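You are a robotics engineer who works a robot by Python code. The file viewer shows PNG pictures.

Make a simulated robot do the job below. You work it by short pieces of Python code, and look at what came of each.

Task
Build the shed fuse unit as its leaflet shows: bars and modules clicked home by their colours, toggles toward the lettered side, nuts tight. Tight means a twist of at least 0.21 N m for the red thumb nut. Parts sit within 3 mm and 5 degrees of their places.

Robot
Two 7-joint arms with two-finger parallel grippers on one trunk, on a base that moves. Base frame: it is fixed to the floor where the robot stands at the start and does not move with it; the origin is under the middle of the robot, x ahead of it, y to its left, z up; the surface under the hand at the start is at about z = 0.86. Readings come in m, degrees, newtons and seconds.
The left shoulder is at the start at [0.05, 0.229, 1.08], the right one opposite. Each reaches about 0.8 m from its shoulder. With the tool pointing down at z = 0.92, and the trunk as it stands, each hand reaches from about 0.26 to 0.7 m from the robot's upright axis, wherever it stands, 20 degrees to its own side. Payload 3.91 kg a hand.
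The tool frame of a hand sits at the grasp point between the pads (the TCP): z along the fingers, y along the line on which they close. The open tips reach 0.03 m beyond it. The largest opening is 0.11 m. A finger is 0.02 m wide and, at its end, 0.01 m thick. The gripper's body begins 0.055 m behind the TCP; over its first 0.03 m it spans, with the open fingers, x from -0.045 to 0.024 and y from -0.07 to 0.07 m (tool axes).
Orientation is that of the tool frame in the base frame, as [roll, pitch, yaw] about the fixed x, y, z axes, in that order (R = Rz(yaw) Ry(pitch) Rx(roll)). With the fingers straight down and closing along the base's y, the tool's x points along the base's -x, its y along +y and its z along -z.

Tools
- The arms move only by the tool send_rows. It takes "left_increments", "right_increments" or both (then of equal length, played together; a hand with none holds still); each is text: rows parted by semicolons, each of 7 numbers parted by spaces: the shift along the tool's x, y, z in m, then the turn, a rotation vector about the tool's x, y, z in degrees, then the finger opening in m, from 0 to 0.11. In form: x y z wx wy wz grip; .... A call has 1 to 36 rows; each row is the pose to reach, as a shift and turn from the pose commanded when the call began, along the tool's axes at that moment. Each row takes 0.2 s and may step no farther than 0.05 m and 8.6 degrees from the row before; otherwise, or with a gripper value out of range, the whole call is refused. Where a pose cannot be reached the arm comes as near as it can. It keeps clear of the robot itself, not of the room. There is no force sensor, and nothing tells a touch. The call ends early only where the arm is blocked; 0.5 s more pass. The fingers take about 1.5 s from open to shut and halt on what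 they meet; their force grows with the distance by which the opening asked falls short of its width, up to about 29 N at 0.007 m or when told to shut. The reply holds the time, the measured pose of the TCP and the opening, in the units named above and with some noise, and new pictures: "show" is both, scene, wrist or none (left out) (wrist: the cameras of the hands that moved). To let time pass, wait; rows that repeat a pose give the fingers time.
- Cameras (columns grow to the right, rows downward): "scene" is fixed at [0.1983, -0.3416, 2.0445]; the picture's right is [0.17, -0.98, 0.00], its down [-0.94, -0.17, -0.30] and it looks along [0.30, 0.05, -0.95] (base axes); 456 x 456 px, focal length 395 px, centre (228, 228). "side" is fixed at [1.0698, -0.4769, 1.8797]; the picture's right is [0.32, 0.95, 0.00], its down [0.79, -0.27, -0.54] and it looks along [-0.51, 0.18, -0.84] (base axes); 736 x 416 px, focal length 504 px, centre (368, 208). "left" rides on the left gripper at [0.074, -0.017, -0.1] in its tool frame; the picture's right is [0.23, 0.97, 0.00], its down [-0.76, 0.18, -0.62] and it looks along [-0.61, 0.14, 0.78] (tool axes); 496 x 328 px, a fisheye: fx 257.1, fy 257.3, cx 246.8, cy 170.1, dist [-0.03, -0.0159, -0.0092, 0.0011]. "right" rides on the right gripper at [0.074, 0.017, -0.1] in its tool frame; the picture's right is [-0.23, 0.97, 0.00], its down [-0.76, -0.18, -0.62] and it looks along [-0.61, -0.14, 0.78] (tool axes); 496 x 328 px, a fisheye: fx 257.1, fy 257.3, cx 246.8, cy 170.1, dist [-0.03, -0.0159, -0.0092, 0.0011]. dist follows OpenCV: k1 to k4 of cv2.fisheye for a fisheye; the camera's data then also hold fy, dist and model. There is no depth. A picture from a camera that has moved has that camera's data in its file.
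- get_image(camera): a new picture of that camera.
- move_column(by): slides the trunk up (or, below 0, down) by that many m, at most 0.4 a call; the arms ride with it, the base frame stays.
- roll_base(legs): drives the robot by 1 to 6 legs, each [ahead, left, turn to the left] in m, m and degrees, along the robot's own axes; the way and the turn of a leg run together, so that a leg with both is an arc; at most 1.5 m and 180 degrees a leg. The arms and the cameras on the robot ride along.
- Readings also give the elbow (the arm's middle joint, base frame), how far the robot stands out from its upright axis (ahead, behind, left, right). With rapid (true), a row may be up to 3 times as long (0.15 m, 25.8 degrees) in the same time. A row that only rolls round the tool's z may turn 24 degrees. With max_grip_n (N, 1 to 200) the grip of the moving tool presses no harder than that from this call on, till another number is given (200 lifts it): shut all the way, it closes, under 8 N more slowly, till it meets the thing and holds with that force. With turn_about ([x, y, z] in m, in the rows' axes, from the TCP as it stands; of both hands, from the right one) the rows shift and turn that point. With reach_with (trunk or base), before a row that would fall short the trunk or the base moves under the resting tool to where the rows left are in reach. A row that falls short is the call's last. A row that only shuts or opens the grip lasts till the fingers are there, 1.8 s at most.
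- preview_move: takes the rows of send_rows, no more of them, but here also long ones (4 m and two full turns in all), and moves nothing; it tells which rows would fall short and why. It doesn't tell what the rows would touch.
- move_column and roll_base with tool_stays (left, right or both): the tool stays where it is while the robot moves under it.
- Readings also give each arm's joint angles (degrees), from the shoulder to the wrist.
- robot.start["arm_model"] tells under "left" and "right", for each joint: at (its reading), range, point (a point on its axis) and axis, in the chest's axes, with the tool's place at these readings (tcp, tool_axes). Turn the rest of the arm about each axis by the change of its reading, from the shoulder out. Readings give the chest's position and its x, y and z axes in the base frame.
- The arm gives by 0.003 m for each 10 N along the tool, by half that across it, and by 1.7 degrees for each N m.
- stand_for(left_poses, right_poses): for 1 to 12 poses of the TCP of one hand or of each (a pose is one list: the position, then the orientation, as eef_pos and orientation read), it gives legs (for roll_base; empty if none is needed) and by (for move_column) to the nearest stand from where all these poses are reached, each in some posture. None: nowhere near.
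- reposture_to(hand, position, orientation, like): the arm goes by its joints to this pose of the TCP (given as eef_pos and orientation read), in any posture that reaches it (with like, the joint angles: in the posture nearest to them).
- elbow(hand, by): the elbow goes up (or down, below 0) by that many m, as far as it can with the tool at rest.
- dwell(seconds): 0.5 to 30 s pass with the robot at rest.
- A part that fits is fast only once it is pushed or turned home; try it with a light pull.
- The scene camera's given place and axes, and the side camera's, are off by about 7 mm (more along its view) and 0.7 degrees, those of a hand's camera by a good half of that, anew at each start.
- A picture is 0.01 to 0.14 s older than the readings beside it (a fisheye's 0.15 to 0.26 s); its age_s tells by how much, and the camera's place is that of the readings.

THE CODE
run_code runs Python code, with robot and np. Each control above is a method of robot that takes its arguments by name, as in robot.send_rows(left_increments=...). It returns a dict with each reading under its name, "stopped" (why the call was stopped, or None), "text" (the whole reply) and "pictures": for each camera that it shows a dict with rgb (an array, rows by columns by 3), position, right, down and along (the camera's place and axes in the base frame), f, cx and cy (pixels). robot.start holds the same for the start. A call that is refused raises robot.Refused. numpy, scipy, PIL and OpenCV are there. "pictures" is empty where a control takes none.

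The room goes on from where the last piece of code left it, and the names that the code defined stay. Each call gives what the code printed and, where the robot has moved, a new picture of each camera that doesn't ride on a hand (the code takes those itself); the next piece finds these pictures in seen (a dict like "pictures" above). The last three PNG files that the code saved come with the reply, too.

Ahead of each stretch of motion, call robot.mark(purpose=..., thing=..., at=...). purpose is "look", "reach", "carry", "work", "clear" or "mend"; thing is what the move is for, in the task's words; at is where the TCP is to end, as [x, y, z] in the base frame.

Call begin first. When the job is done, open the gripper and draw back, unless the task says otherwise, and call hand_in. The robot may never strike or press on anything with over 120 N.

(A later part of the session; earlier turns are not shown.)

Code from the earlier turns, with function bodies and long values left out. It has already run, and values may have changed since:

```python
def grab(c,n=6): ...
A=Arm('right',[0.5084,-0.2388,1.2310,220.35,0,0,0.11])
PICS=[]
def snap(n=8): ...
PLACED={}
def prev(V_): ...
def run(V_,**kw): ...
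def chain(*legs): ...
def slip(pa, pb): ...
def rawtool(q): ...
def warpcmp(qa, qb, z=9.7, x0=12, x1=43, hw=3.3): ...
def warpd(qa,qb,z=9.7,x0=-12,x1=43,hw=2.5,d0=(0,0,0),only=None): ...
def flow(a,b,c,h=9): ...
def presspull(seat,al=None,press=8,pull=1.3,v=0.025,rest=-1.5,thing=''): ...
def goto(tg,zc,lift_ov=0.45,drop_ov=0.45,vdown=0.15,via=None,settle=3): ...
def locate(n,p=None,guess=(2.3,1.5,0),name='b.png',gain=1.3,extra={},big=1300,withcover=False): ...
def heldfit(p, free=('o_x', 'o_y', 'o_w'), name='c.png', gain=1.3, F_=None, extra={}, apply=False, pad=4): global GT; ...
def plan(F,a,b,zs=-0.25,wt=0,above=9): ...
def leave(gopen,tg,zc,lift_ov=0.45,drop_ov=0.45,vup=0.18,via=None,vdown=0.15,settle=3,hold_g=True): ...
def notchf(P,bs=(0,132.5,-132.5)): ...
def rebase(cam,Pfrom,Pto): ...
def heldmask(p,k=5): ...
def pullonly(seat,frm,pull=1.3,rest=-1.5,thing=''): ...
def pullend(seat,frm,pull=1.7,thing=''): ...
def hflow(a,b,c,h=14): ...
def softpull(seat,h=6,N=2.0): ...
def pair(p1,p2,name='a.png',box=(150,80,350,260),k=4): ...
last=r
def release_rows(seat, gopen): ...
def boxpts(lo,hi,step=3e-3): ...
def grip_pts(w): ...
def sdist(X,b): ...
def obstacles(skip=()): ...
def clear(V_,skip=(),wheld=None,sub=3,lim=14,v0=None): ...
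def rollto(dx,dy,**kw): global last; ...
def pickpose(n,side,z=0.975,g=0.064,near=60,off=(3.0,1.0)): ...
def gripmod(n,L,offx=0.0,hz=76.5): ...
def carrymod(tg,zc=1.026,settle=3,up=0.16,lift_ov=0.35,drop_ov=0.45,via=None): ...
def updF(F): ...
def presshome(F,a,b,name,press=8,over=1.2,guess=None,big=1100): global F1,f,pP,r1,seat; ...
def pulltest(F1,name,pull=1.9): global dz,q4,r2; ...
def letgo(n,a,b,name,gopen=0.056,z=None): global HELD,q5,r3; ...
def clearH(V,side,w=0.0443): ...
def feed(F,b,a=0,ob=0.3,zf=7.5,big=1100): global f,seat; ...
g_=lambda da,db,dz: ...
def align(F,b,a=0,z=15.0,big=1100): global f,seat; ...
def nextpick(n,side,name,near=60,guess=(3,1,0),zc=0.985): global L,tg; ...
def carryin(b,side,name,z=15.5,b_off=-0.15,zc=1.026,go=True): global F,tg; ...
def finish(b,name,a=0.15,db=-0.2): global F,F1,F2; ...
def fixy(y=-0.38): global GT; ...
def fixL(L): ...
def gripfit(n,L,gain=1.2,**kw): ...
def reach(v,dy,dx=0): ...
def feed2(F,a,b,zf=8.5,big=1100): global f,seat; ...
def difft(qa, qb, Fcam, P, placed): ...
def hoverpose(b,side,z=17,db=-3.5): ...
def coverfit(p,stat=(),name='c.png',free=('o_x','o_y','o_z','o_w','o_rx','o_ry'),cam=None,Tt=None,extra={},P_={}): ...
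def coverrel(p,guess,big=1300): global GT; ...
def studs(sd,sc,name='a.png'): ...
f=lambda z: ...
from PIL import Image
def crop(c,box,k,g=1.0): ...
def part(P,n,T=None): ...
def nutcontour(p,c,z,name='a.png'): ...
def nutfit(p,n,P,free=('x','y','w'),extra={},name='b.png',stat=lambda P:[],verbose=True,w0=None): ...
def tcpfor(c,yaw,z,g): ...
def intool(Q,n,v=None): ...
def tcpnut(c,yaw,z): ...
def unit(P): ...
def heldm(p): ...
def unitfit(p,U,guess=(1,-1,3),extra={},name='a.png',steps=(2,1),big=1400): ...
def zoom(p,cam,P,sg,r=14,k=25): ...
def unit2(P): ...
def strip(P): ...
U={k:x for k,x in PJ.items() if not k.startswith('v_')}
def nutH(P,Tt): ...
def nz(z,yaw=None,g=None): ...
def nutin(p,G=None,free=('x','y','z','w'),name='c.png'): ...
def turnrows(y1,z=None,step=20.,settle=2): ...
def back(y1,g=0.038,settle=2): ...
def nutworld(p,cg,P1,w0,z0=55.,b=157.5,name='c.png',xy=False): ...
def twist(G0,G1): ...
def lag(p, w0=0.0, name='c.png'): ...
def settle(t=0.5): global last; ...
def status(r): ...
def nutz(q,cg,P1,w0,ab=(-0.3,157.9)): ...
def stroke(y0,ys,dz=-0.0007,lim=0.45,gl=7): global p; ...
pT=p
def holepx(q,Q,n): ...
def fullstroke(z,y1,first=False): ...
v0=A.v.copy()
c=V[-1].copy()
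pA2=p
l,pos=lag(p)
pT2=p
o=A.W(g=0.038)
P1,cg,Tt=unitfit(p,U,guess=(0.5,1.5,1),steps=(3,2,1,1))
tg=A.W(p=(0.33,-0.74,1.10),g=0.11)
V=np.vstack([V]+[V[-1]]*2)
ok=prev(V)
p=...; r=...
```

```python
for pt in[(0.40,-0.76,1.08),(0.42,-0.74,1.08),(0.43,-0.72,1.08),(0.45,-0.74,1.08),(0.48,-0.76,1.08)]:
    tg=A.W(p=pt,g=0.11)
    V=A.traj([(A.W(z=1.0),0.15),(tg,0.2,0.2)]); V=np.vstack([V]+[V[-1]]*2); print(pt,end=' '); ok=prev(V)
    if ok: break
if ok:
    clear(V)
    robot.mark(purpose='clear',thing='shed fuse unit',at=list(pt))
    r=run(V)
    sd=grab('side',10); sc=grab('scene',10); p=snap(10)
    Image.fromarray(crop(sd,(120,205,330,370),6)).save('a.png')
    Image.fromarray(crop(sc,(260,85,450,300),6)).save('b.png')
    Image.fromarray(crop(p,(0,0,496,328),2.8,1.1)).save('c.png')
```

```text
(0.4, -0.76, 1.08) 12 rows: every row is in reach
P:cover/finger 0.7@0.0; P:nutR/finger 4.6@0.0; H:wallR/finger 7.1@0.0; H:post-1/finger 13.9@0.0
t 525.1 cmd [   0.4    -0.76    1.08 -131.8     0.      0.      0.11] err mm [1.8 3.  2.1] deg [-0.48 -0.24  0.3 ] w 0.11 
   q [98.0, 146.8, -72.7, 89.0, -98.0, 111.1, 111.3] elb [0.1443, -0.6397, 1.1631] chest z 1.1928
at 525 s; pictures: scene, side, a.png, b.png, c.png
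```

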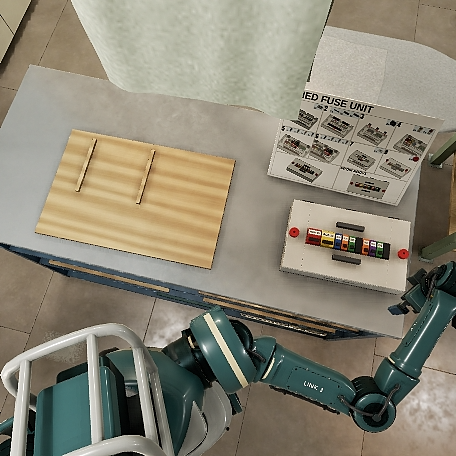

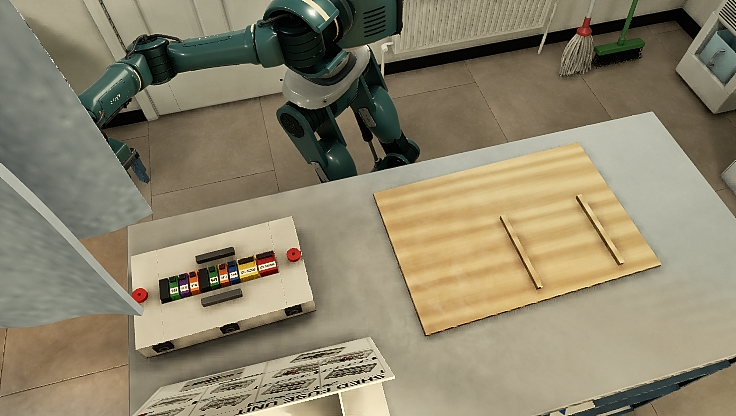

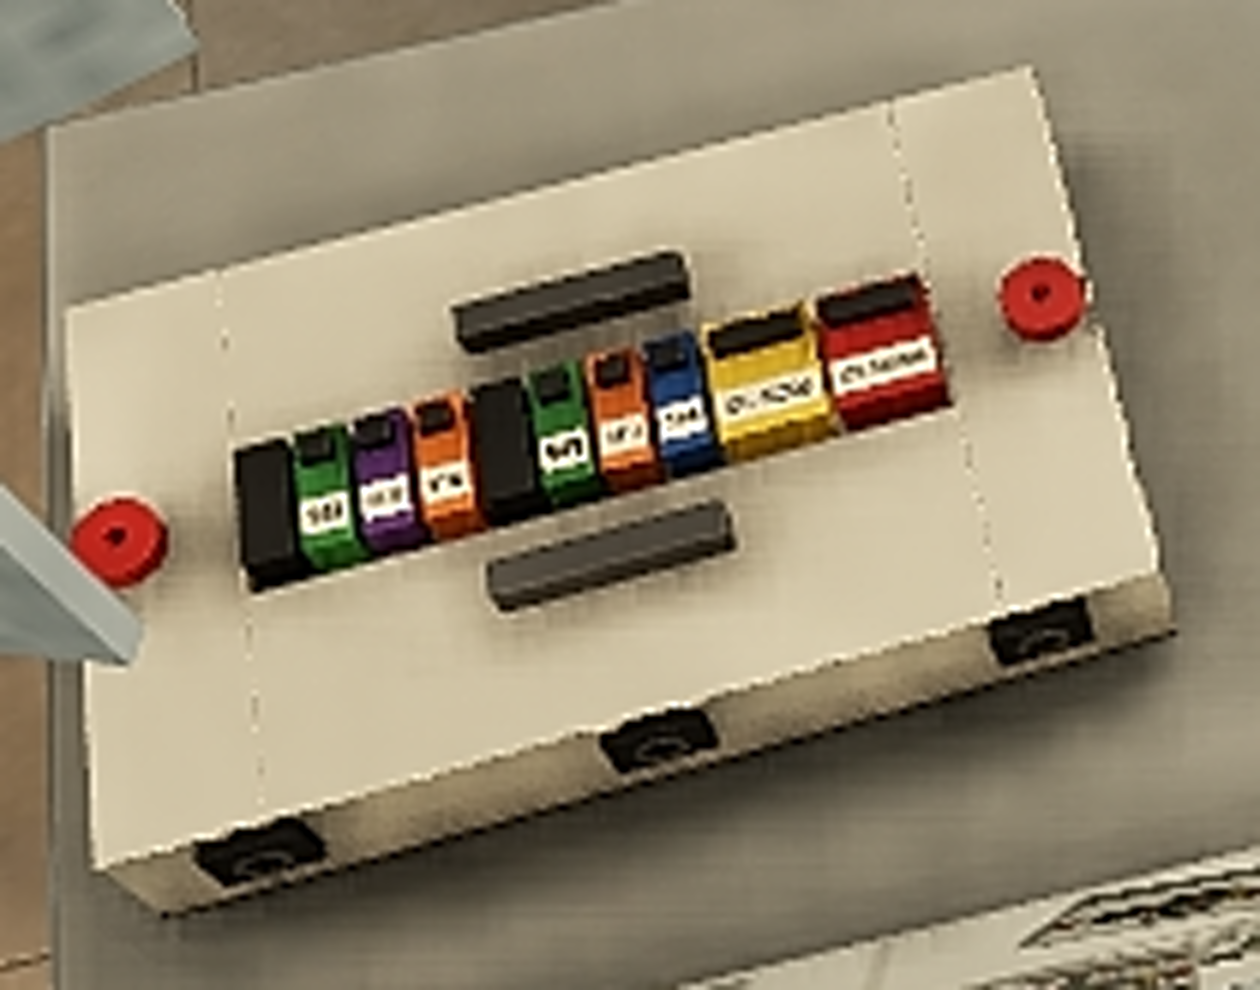

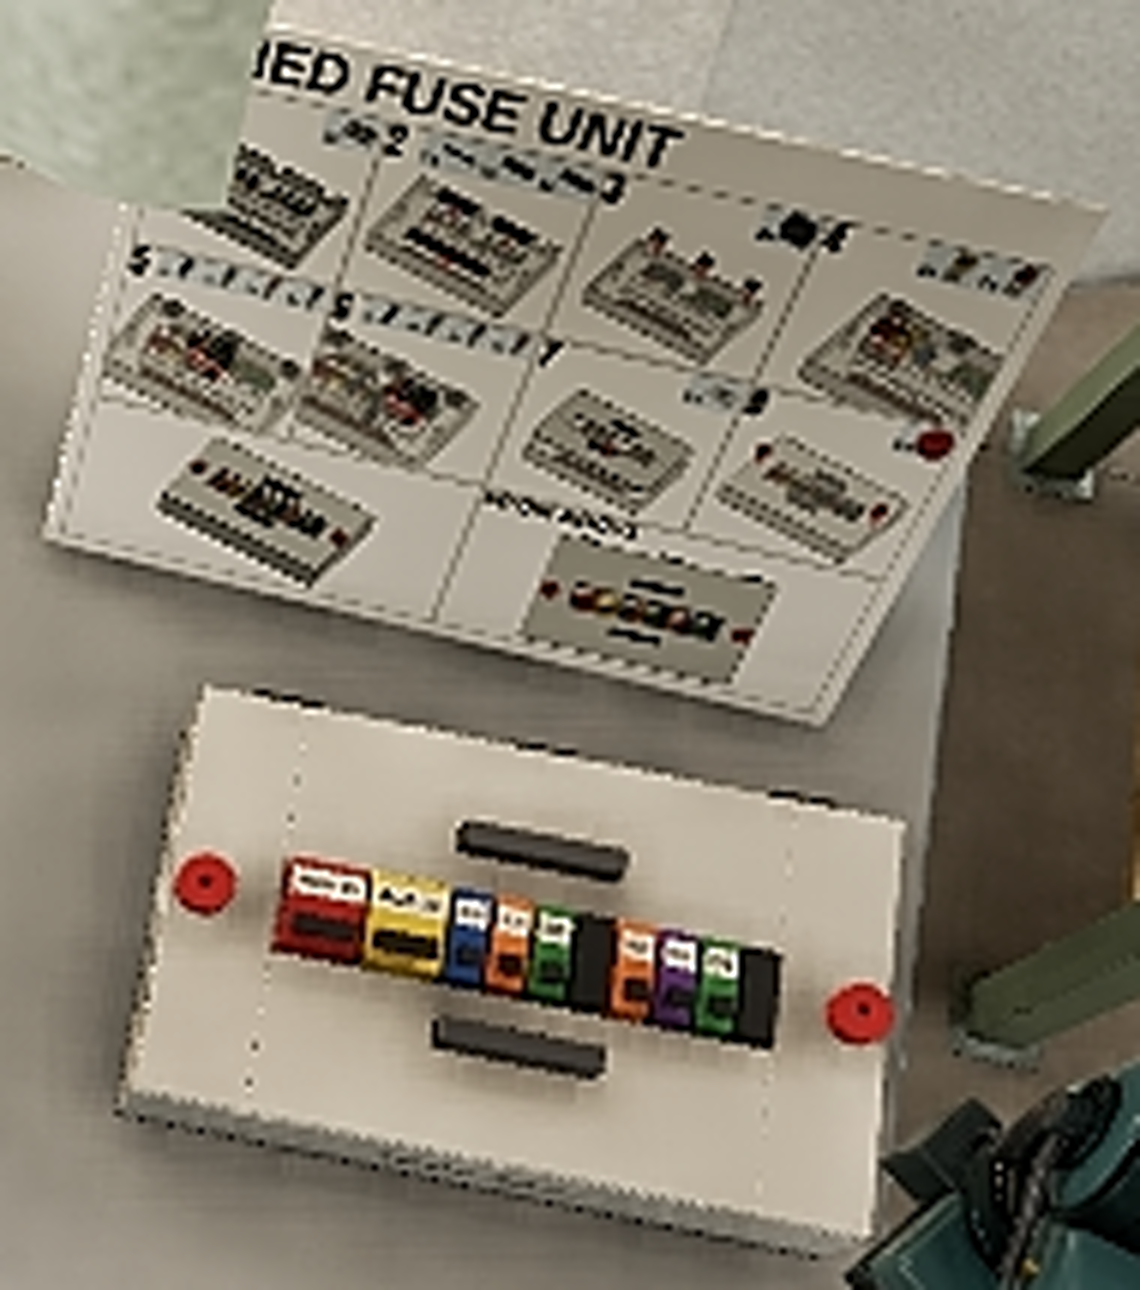

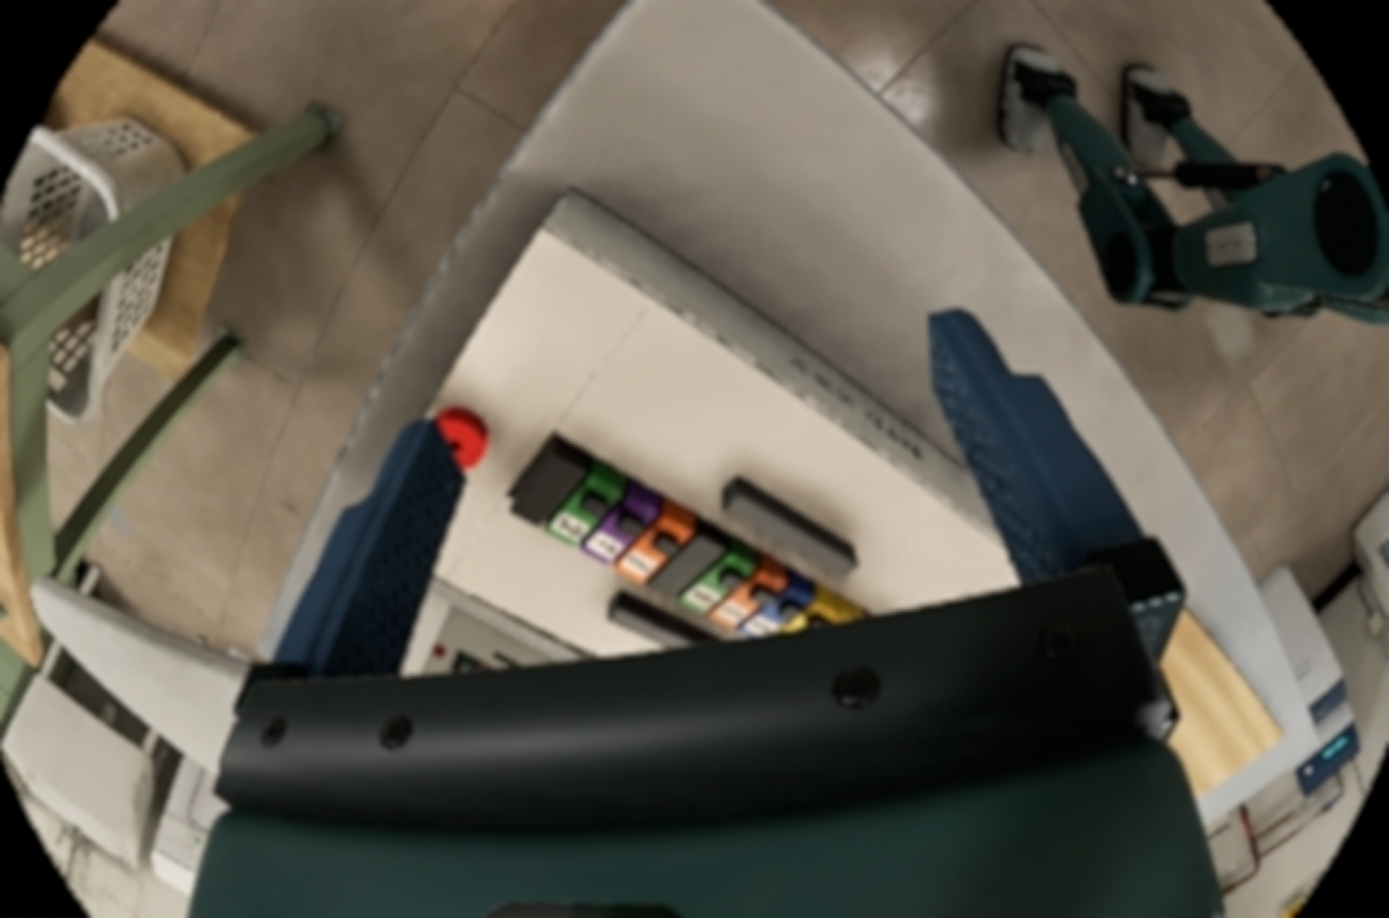

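```python
q=[x for x in PICS if abs(x['cmd'][3]-115.8)<.3 and x['cmd'][2]>0.99][-1]
a=np.rot90(crop(q,(410,10,496,135),9,1.35),1); b=crop(sc,(275,195,415,295),8,1.0)
w=max(a.shape[1],b.shape[1]); pad=lambda im:np.pad(im,((0,0),(0,w-im.shape[1]),(0,0)))
Image.fromarray(np.vstack([pad(a),pad(b)])).save('a.png')
print(last['right_width'],last['left_width'],last['right_eef_pos'],last['left_eef_pos'])
```

```text
0.11 0.1101 [0.4018, -0.757, 1.0821] [0.1458, 0.3539, 1.2707]
at 525 s; pictures: a.png
```

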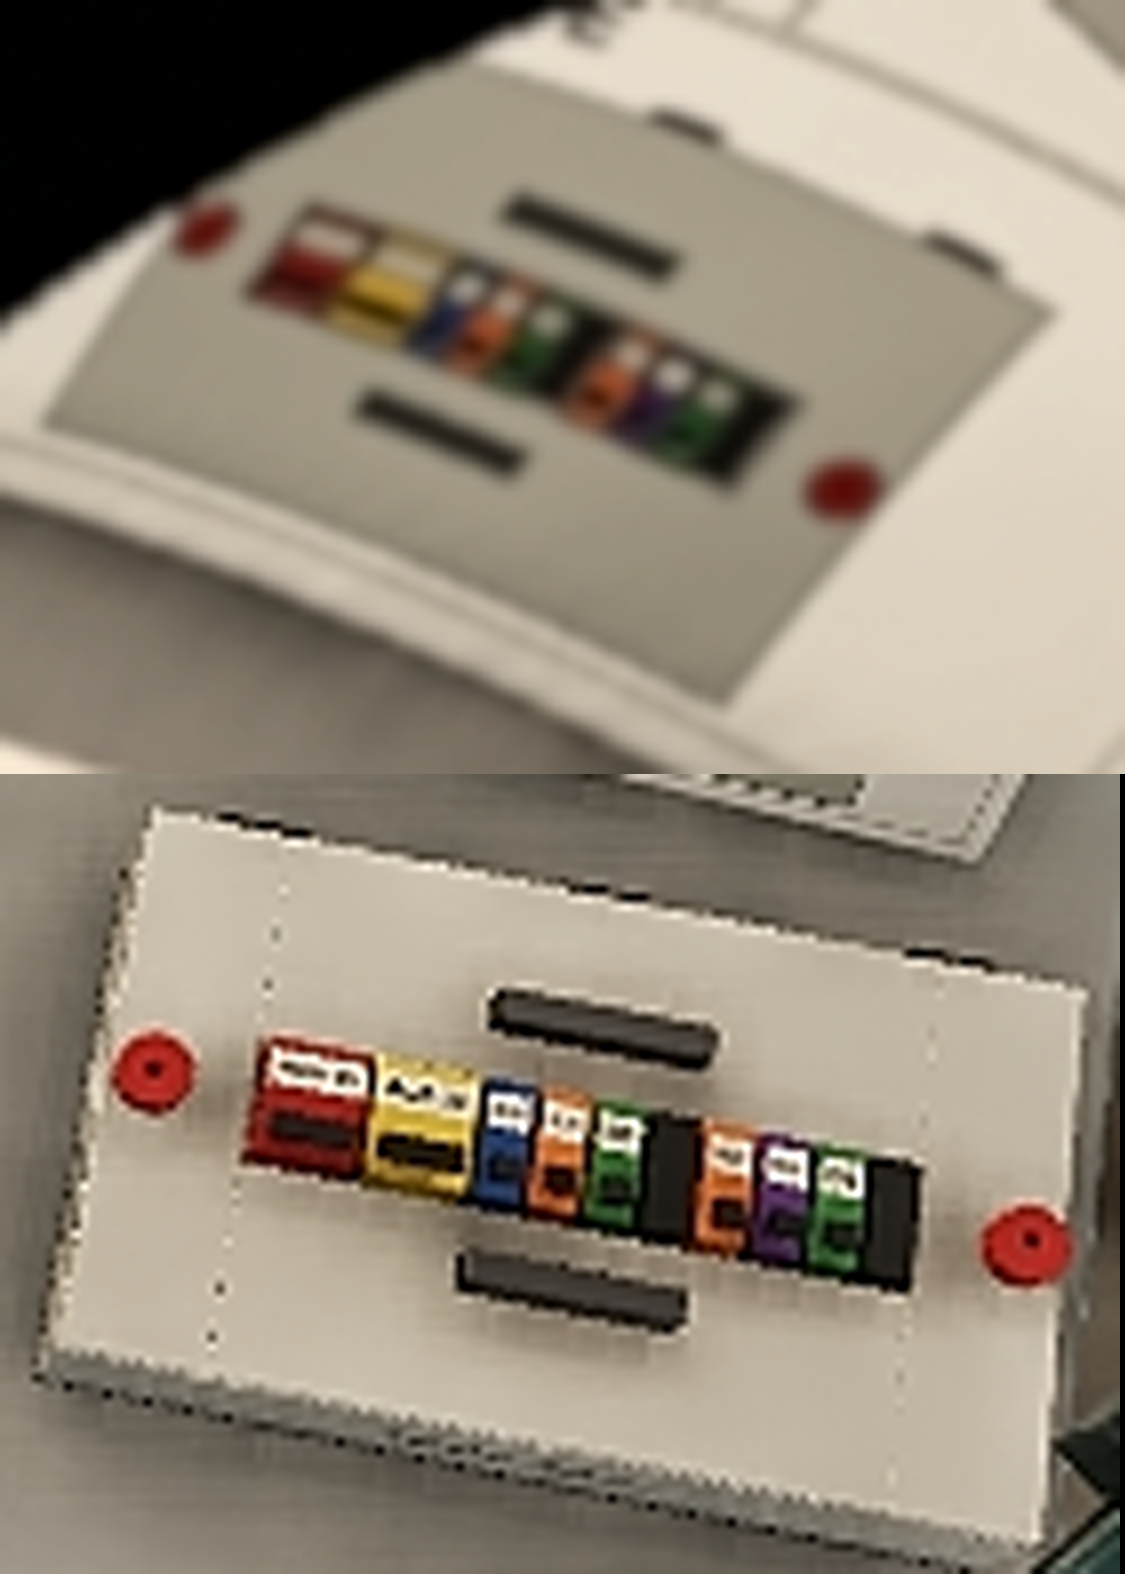

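Request:
hand_in()

```text
Handed in.
```

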